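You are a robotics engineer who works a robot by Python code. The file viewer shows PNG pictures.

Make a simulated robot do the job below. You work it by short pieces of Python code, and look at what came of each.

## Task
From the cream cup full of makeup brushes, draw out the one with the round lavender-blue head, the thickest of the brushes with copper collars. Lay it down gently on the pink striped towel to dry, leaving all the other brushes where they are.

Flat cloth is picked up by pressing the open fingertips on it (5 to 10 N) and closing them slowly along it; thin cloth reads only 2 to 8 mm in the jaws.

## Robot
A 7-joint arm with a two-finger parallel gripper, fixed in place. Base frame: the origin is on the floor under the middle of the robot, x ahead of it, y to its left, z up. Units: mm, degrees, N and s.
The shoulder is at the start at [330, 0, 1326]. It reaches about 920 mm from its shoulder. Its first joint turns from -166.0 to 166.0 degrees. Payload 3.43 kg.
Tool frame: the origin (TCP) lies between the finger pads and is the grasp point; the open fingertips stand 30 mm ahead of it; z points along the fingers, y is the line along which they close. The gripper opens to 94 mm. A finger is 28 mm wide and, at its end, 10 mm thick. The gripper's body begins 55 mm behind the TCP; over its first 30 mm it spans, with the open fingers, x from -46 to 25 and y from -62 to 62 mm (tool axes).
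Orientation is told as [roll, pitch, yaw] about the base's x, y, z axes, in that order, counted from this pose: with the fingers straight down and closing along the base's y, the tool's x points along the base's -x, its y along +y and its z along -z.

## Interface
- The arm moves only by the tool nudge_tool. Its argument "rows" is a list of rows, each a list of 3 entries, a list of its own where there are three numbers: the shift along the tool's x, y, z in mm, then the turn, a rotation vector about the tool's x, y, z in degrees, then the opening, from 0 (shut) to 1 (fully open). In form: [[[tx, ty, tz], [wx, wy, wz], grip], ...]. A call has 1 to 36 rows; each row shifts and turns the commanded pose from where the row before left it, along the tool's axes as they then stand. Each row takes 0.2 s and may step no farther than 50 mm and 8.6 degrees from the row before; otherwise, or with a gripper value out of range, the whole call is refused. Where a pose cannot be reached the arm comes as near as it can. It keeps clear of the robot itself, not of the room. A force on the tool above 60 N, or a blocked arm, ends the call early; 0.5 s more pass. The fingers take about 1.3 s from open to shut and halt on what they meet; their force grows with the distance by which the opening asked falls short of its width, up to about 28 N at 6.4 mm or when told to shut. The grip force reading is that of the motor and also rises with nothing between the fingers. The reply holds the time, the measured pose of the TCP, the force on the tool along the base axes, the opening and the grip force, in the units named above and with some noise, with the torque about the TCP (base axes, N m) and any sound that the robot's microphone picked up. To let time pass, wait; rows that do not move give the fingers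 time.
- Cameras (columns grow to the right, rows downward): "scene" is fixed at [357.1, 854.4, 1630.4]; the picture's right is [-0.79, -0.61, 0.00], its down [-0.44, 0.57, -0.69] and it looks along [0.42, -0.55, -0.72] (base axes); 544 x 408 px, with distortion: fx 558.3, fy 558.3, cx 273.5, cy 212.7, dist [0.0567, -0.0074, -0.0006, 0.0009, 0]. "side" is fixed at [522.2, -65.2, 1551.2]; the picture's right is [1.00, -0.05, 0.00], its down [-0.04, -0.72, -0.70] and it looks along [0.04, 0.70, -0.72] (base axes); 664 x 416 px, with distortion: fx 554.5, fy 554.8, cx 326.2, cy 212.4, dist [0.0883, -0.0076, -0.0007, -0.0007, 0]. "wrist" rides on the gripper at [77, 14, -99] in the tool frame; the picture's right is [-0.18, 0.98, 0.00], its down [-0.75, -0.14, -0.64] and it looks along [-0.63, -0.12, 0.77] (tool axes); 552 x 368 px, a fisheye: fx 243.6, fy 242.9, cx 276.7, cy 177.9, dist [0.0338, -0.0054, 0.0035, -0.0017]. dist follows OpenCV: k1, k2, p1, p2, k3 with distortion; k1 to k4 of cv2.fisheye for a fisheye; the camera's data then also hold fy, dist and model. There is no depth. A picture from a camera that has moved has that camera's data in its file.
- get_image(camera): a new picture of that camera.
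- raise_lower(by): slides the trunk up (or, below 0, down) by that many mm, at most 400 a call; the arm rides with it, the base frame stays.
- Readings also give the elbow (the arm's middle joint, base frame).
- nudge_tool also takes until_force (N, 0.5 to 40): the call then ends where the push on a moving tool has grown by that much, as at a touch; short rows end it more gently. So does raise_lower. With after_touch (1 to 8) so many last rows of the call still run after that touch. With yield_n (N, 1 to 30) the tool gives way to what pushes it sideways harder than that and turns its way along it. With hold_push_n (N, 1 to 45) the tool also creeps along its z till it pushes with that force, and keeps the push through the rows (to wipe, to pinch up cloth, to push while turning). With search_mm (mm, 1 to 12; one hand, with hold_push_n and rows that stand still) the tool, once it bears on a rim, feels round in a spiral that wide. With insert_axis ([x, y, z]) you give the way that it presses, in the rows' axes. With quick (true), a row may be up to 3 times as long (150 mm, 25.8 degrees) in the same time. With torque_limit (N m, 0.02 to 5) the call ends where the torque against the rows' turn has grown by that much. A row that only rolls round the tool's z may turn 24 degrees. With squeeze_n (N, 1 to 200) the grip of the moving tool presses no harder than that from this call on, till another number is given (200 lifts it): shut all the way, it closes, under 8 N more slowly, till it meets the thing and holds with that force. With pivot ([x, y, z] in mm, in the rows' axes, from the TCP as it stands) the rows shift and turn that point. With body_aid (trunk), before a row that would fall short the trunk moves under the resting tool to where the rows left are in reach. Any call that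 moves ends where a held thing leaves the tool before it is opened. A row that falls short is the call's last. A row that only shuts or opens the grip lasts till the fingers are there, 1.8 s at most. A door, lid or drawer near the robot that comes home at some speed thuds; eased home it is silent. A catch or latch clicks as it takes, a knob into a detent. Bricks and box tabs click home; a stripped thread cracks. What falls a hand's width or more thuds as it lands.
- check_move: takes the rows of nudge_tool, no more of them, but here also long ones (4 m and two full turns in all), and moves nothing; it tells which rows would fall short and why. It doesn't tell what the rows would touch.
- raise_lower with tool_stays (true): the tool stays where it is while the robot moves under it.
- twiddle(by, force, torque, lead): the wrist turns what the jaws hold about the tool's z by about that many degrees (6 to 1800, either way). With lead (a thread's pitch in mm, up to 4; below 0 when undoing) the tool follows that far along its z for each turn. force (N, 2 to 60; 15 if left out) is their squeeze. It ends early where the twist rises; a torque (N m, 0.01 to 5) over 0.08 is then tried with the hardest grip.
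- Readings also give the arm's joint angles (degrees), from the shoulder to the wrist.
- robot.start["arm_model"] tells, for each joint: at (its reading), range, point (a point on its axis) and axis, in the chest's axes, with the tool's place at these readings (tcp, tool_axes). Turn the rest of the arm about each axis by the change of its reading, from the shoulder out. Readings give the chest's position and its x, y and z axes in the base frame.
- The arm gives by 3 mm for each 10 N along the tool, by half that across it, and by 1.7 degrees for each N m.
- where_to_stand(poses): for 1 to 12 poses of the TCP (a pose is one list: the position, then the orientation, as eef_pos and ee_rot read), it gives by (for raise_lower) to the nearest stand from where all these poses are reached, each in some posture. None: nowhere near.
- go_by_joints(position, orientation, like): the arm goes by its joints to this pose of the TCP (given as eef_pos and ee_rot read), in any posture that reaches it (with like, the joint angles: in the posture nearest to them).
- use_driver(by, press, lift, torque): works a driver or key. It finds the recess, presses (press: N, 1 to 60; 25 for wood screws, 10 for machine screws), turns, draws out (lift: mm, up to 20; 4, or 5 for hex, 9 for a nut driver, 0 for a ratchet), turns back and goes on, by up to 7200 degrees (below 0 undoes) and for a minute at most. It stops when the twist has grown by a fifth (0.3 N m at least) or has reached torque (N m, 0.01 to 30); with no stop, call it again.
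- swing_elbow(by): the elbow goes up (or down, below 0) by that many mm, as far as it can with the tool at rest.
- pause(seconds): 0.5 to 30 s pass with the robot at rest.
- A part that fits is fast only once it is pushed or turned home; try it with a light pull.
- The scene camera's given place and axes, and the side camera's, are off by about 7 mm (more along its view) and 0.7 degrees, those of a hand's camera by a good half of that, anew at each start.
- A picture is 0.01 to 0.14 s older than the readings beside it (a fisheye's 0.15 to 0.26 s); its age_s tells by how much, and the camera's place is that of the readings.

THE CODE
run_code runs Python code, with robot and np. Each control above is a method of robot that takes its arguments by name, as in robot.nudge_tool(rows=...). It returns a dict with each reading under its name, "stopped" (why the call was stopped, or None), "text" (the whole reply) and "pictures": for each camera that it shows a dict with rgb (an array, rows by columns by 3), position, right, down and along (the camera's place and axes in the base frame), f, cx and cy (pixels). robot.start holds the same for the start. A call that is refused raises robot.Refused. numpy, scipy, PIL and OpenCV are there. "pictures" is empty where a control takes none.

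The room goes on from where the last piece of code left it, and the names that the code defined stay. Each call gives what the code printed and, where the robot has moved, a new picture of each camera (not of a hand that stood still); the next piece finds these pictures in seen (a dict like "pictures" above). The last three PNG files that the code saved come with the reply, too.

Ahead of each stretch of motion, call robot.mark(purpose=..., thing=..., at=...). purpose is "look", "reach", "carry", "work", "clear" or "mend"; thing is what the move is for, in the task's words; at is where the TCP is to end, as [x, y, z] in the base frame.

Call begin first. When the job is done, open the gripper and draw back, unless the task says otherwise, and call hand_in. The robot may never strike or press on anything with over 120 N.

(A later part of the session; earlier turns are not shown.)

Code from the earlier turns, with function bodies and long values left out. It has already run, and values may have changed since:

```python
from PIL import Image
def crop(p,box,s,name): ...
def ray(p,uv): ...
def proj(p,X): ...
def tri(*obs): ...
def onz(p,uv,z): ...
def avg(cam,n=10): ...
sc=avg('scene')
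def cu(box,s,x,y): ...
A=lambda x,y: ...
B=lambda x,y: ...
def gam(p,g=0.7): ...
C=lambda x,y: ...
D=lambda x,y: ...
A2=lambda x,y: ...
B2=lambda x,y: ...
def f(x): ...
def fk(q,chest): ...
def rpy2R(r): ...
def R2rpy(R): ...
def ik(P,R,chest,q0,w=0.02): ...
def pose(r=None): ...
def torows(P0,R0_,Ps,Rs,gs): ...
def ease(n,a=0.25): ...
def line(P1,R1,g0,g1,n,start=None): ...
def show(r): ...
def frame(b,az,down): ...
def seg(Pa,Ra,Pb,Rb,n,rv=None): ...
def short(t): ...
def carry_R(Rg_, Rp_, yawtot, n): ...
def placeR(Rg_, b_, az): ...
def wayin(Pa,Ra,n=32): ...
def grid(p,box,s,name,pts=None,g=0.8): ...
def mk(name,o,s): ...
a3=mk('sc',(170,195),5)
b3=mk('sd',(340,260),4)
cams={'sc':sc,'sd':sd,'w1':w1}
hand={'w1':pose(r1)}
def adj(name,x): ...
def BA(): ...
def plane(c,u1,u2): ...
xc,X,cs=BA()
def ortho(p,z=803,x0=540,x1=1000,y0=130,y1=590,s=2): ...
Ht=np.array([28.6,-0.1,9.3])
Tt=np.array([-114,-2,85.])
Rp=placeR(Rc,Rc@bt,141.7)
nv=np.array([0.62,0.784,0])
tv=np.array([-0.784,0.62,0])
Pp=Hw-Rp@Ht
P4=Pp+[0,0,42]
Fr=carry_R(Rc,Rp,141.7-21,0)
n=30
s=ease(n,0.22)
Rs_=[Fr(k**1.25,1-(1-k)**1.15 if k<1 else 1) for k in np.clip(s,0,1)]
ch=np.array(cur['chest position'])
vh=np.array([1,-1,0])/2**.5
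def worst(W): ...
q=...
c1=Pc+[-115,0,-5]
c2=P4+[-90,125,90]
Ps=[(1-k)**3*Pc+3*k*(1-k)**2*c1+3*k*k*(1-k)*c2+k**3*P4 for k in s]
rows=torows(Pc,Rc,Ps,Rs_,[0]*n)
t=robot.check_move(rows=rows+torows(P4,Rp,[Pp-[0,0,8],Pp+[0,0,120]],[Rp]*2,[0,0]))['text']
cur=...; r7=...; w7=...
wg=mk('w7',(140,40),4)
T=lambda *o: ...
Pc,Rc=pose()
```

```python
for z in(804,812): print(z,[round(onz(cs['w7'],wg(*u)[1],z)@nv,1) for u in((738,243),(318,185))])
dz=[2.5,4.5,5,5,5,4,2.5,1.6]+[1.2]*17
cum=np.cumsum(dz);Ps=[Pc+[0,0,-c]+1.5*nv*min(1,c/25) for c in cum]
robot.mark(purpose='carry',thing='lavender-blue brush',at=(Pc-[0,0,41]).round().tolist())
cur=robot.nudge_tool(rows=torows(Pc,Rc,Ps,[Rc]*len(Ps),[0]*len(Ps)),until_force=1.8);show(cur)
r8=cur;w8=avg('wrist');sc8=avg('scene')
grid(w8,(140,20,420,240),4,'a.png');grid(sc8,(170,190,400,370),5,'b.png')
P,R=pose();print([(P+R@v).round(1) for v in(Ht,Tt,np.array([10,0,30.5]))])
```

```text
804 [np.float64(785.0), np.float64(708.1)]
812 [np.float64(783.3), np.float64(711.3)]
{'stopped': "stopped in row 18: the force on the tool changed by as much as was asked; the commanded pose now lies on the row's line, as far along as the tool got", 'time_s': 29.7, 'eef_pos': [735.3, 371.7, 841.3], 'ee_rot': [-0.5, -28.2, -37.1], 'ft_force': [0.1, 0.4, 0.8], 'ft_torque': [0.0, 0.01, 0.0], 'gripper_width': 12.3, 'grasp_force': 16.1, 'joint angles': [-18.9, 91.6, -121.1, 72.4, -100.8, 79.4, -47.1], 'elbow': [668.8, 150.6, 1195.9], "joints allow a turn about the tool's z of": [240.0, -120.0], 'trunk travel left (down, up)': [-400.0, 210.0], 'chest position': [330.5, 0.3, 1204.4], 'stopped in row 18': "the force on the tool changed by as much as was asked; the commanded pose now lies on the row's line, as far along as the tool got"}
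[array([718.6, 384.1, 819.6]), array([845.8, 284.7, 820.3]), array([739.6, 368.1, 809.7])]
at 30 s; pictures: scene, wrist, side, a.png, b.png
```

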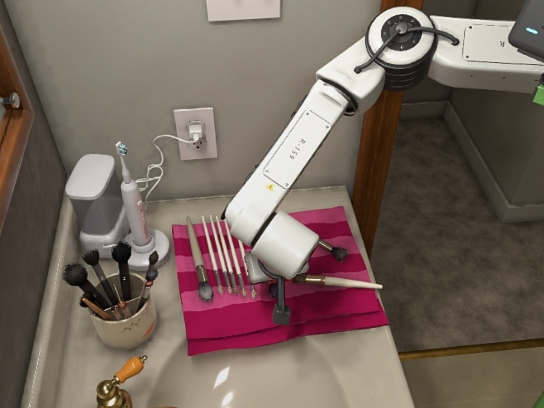

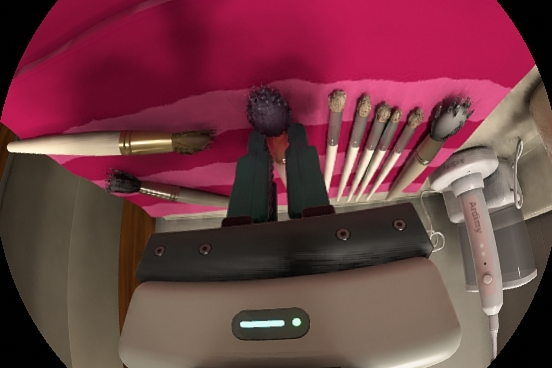

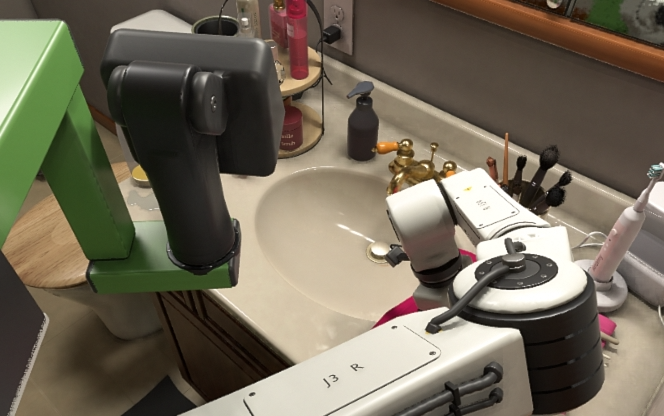

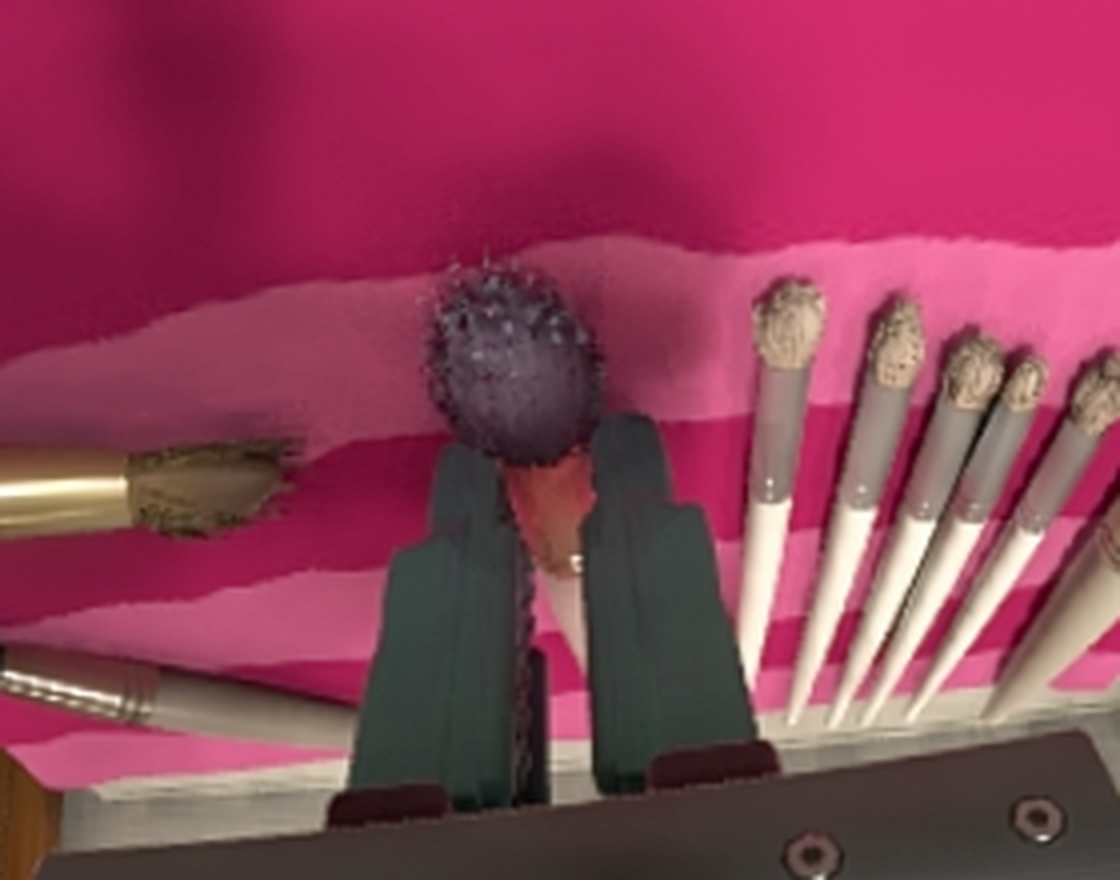

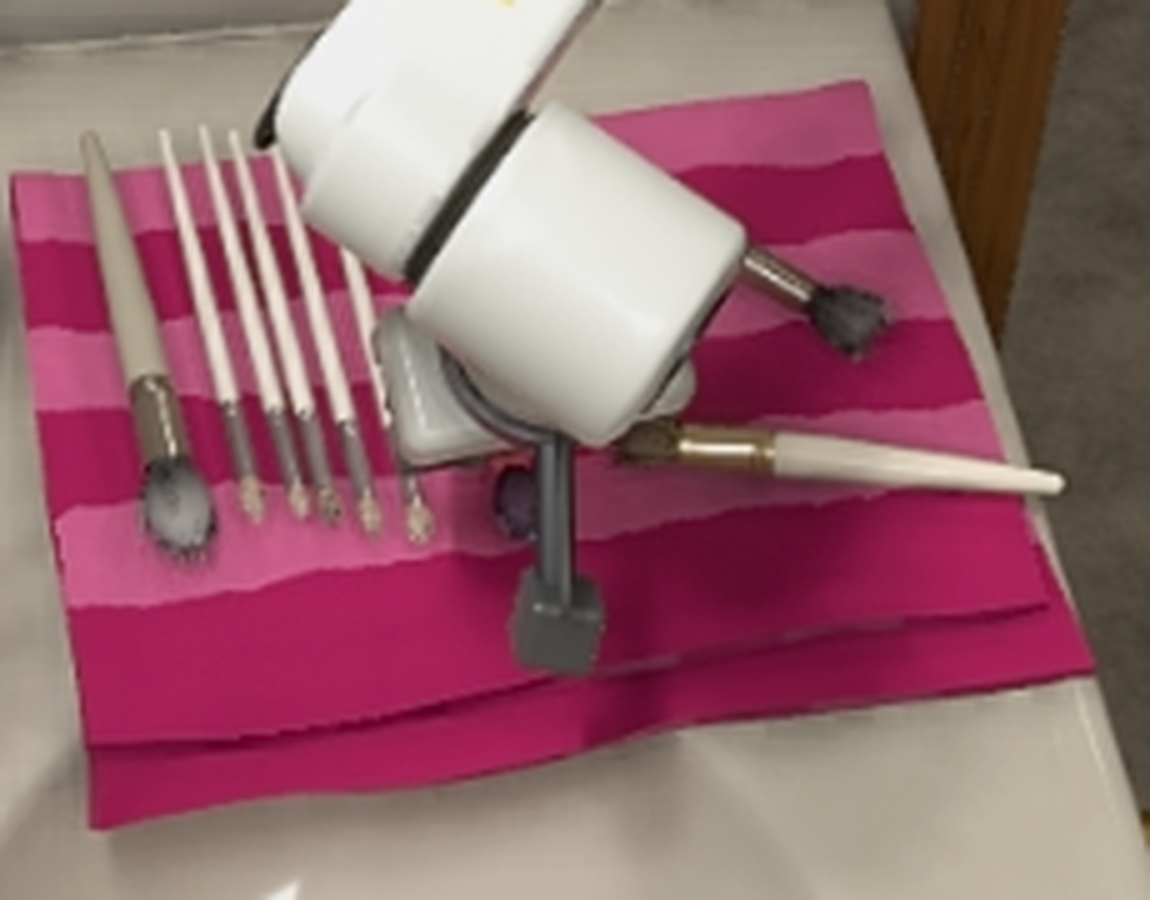

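```python
cams['w8']=w8;hand['w8']=pose(r8);cs['w8']=adj('w8',xc);wh=mk('w8',(140,20),4)
for nme,o in (('t5col',(wg(738,243),wh(770,502))),('t5ferr',(wg(741,97),wh(786,367))),('t4col',(wg(819,254),wh(857,509))),('white ferr',(wg(166,222),wh(129,492))),('stripe',(wg(716,157),wh(752,415))),('stripe2',(wg(760,302),wh(788,530))),('stripe3',(wg(360,328),wh(335,570))),('dcol',(wg(166,473),wh(156,697)))):
    print(nme,T(*o),T(*o,*( [a3(393,402)] if nme=='t5col' else [])))
print([robot.get_image(camera='side').get('ft_force') for i in range(8)])
```

```text
t5col (array([773.4, 386. , 819.2]), [0.4, 0.4]) (array([768.1, 391.2, 822.3]), [3.1, 1.6, 4.7])
t5ferr (array([746.9, 407.6, 817.2]), [0.6, 0.6]) (array([746.9, 407.6, 817.2]), [0.6, 0.6])
t4col (array([786.9, 395. , 819.9]), [0.4, 0.4]) (array([786.9, 395. , 819.9]), [0.4, 0.4])
white ferr (array([690.5, 327.4, 816.4]), [0.0, 0.0]) (array([690.5, 327.4, 816.4]), [0.0, 0.0])
stripe (array([758.9, 394.1, 812.6]), [0.6, 0.6]) (array([758.9, 394.1, 812.6]), [0.6, 0.6])
stripe2 (array([809.2, 368.7, 805.5]), [0.6, 0.6]) (array([809.2, 368.7, 805.5]), [0.6, 0.6])
stripe3 (array([739.1, 313.5, 811.5]), [1.4, 1.4]) (array([739.1, 313.5, 811.5]), [1.4, 1.4])
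dcol (array([729. , 243.6, 818.5]), [0.8, 0.8]) (array([729. , 243.6, 818.5]), [0.8, 0.8])
[None, None, None, None, None, None, None, None]
at 30 s; pictures: none, as the robot has not moved
```

```python
Pc,Rc=pose();P9=Pc+[-130,45,150]
n=14;s=ease(n,0.35);c1=Pc+[0,0,70];c2=Pc+[-30,15,125]
Ps=[(1-k)**3*Pc+3*k*(1-k)**2*c1+3*k*k*(1-k)*c2+k**3*P9 for k in s]
gs=[0.24+0.76*np.clip((P[2]-Pc[2]-45)/90,0,1) for P in Ps]
rows=torows(Pc,Rc,Ps,[Rc]*n,gs)
t=robot.check_move(rows=rows)['text'];print(t,[round(worst(P-205*Rc[:,2])) for P in Ps])
if 'every' in t:
    robot.mark(purpose='clear',thing='lavender-blue brush',at=P9.round().tolist())
    cur=robot.nudge_tool(rows=[[[0,0,0],[0,0,0],0.24]]);show(cur)
    w9=robot.get_image(camera='wrist')['pictures']['wrist'];grid(w9,(140,20,420,240),4,'a.png')
    if cur['gripper_width']>19:
        cur=robot.nudge_tool(rows=rows);show(cur)
        sc9=avg('scene');sd9=avg('side')
        grid(sc9,(50,190,400,370),3,'b.png');grid(sd9,(380,120,664,416),4,'c.png')
```

```text
every row is in reach [396, 397, 400, 401, 401, 400, 397, 392, 385, 375, 365, 354, 346, 344]
{'stopped': None, 'time_s': 30.5, 'eef_pos': [735.4, 371.8, 841.2], 'ee_rot': [-0.5, -28.2, -37.1], 'ft_force': [-0.3, -0.2, 1.6], 'mean force': [0.18, -0.07, 1.27], 'ft_torque': [-0.01, 0.0, -0.03], 'gripper_width': 22.1, 'grasp_force': 0.0, 'joint angles': [-19.0, 91.6, -121.1, 72.3, -100.8, 79.4, -47.1], 'elbow': [668.8, 150.6, 1195.9], "joints allow a turn about the tool's z of": [240.0, -120.0], 'trunk travel left (down, up)': [-400.0, 210.0], 'chest position': [330.5, 0.3, 1204.4]}
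{'stopped': None, 'time_s': 33.6, 'eef_pos': [604.0, 417.1, 991.1], 'ee_rot': [-0.1, -28.1, -37.5], 'ft_force': [-0.1, -0.6, 0.2], 'ft_torque': [0.02, 0.03, 0.0], 'gripper_width': 93.9, 'grasp_force': 0.1, 'joint angles': [-25.6, 105.2, -111.3, 87.0, -88.7, 93.5, -33.6], 'elbow': [639.9, 184.8, 1289.4], "joints allow a turn about the tool's z of": [200.0, -130.0], 'trunk travel left (down, up)': [-400.0, 210.0], 'chest position': [330.5, 0.4, 1204.4]}
at 34 s; pictures: scene, wrist, side, a.png, b.png, c.png
```

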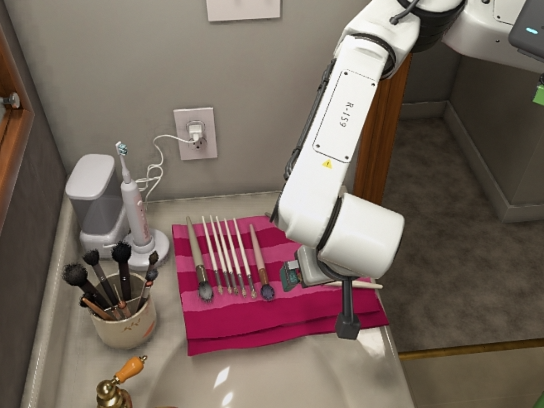

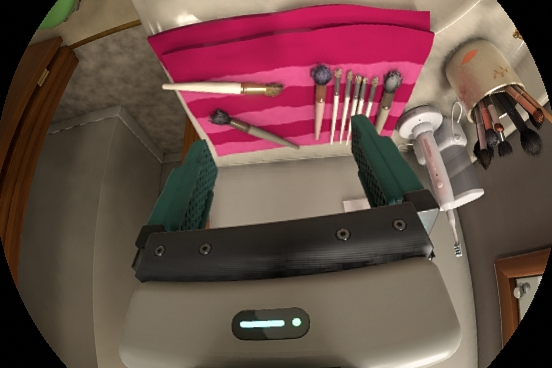

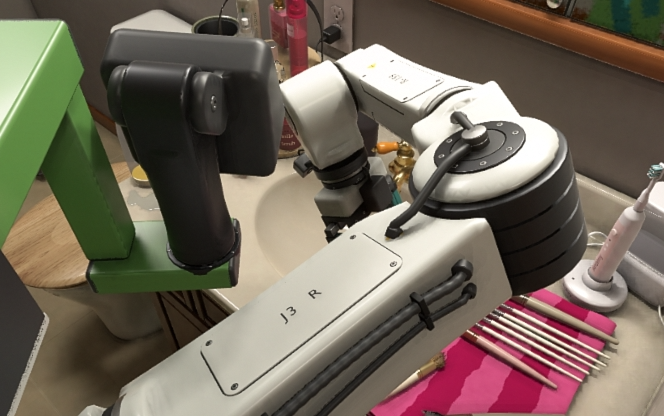

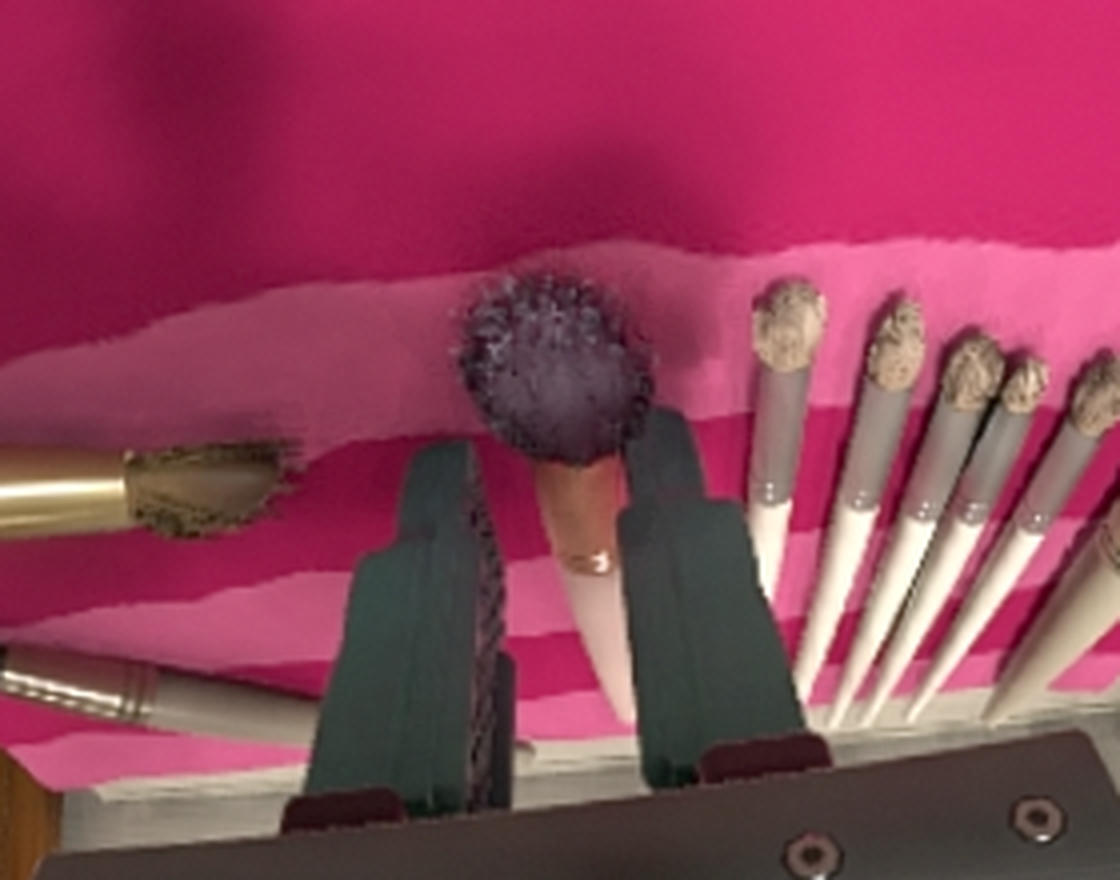

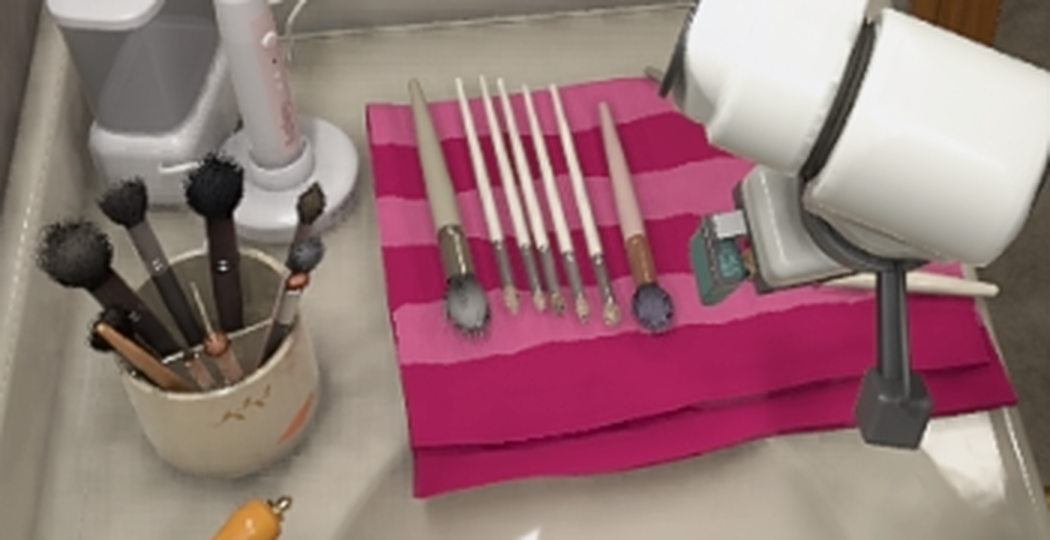

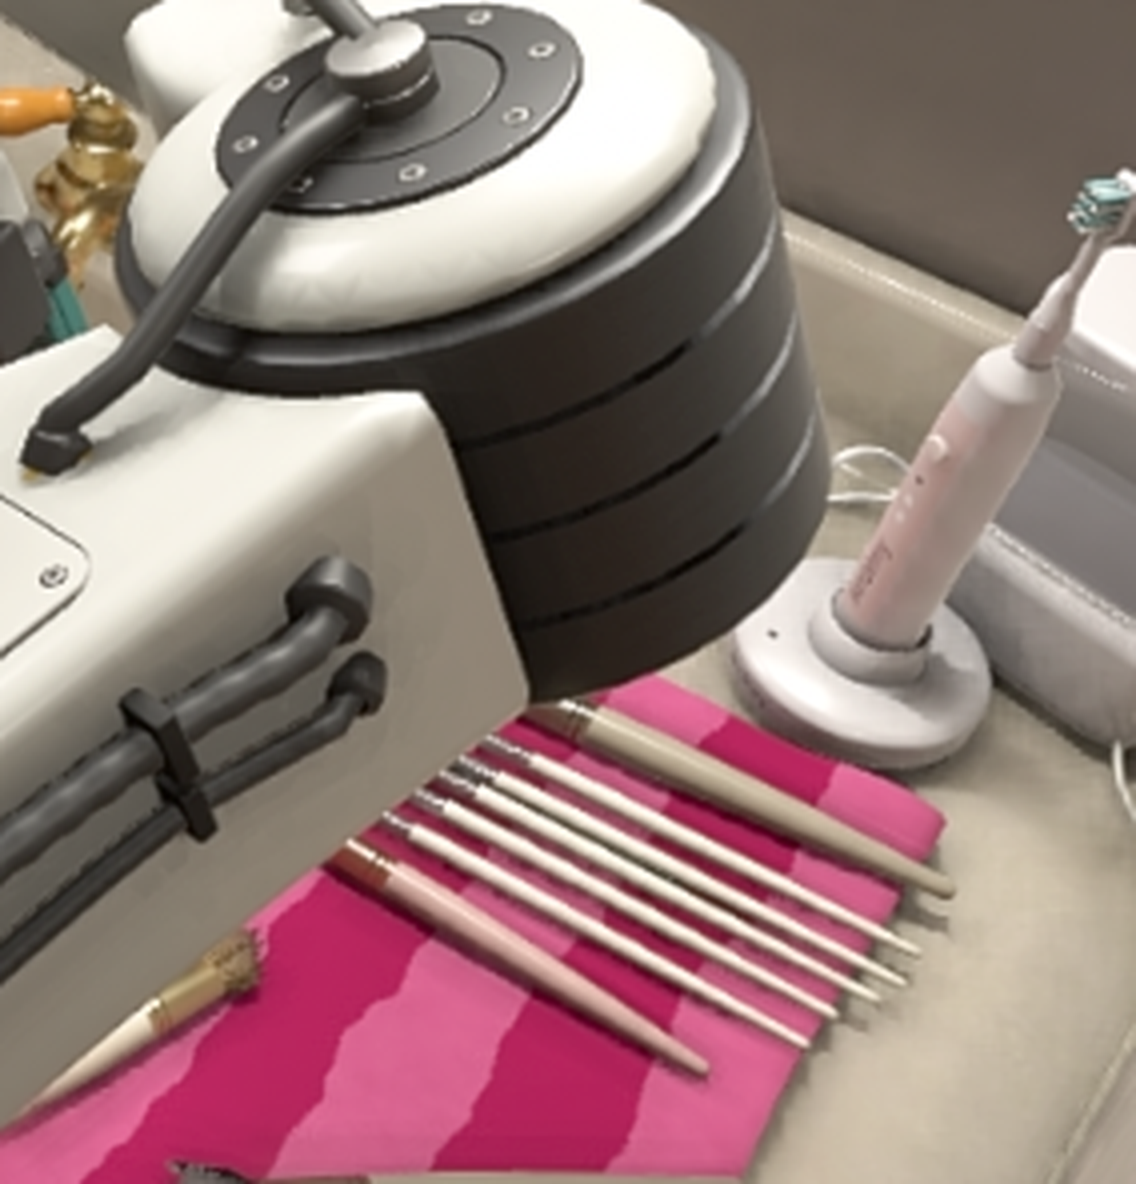

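```python
import time
time.sleep(2.5)
sc10=avg('scene');w10=avg('wrist')
d=np.abs(sc10['rgb'].astype(int)-sc9['rgb']).max(2);print(d[215:310,240:282].max(),robot.get_image(camera='scene')['text'])
box=(50,130,290,370)
im=np.hstack([np.array(Image.fromarray(gam(p,.8)).crop(box).resize((720,720),Image.LANCZOS)) for p in(sc,sc10)]);Image.fromarray(im).save('a.png')
grid(w10,(140,0,552,190),3,'b.png')
```

```text
2 taken
at 34 s; pictures: a.png, b.png
```

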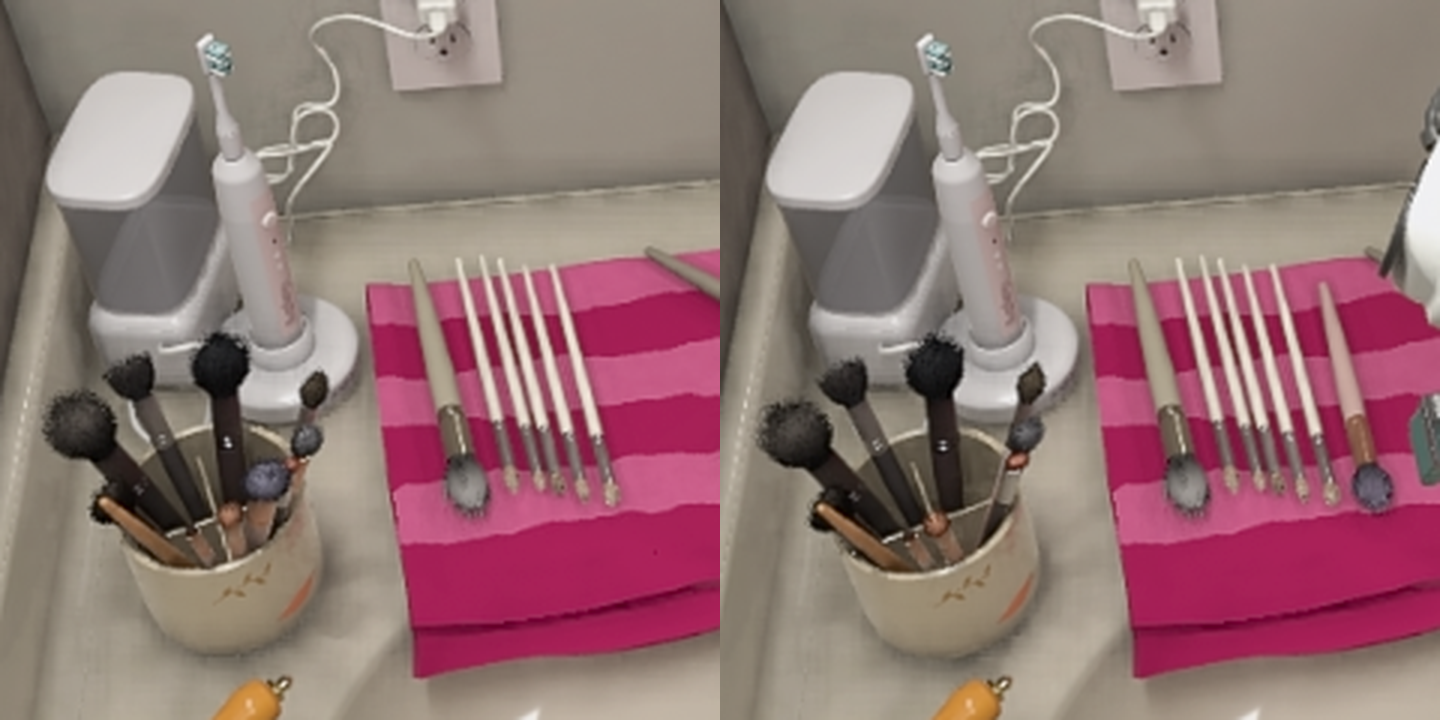

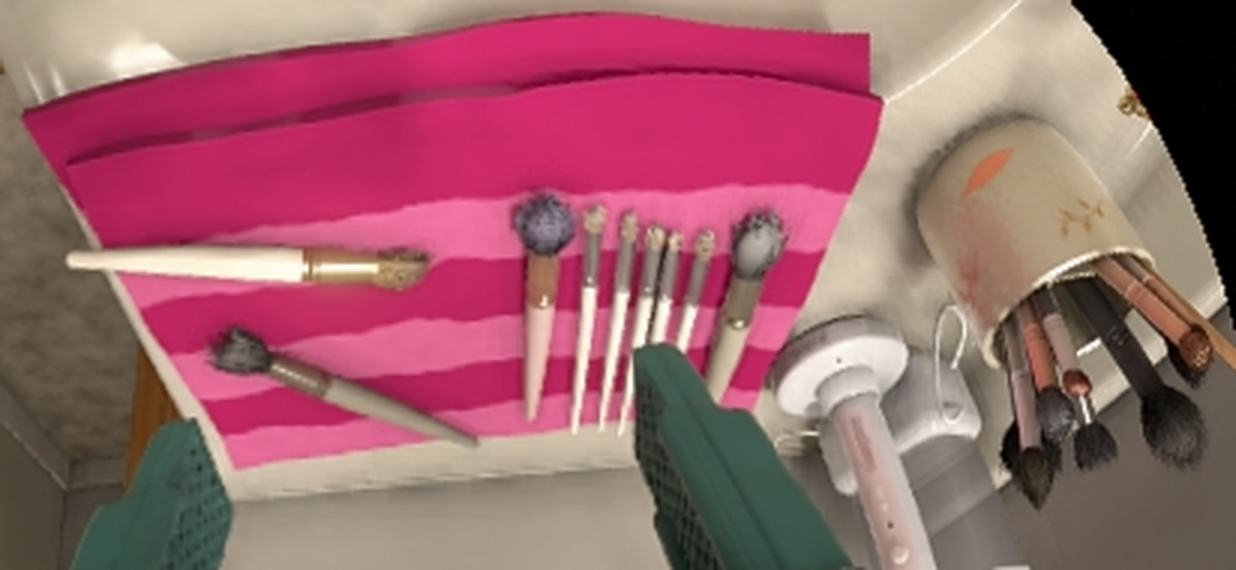

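Request:
hand_in()

```text
Handed in.
```

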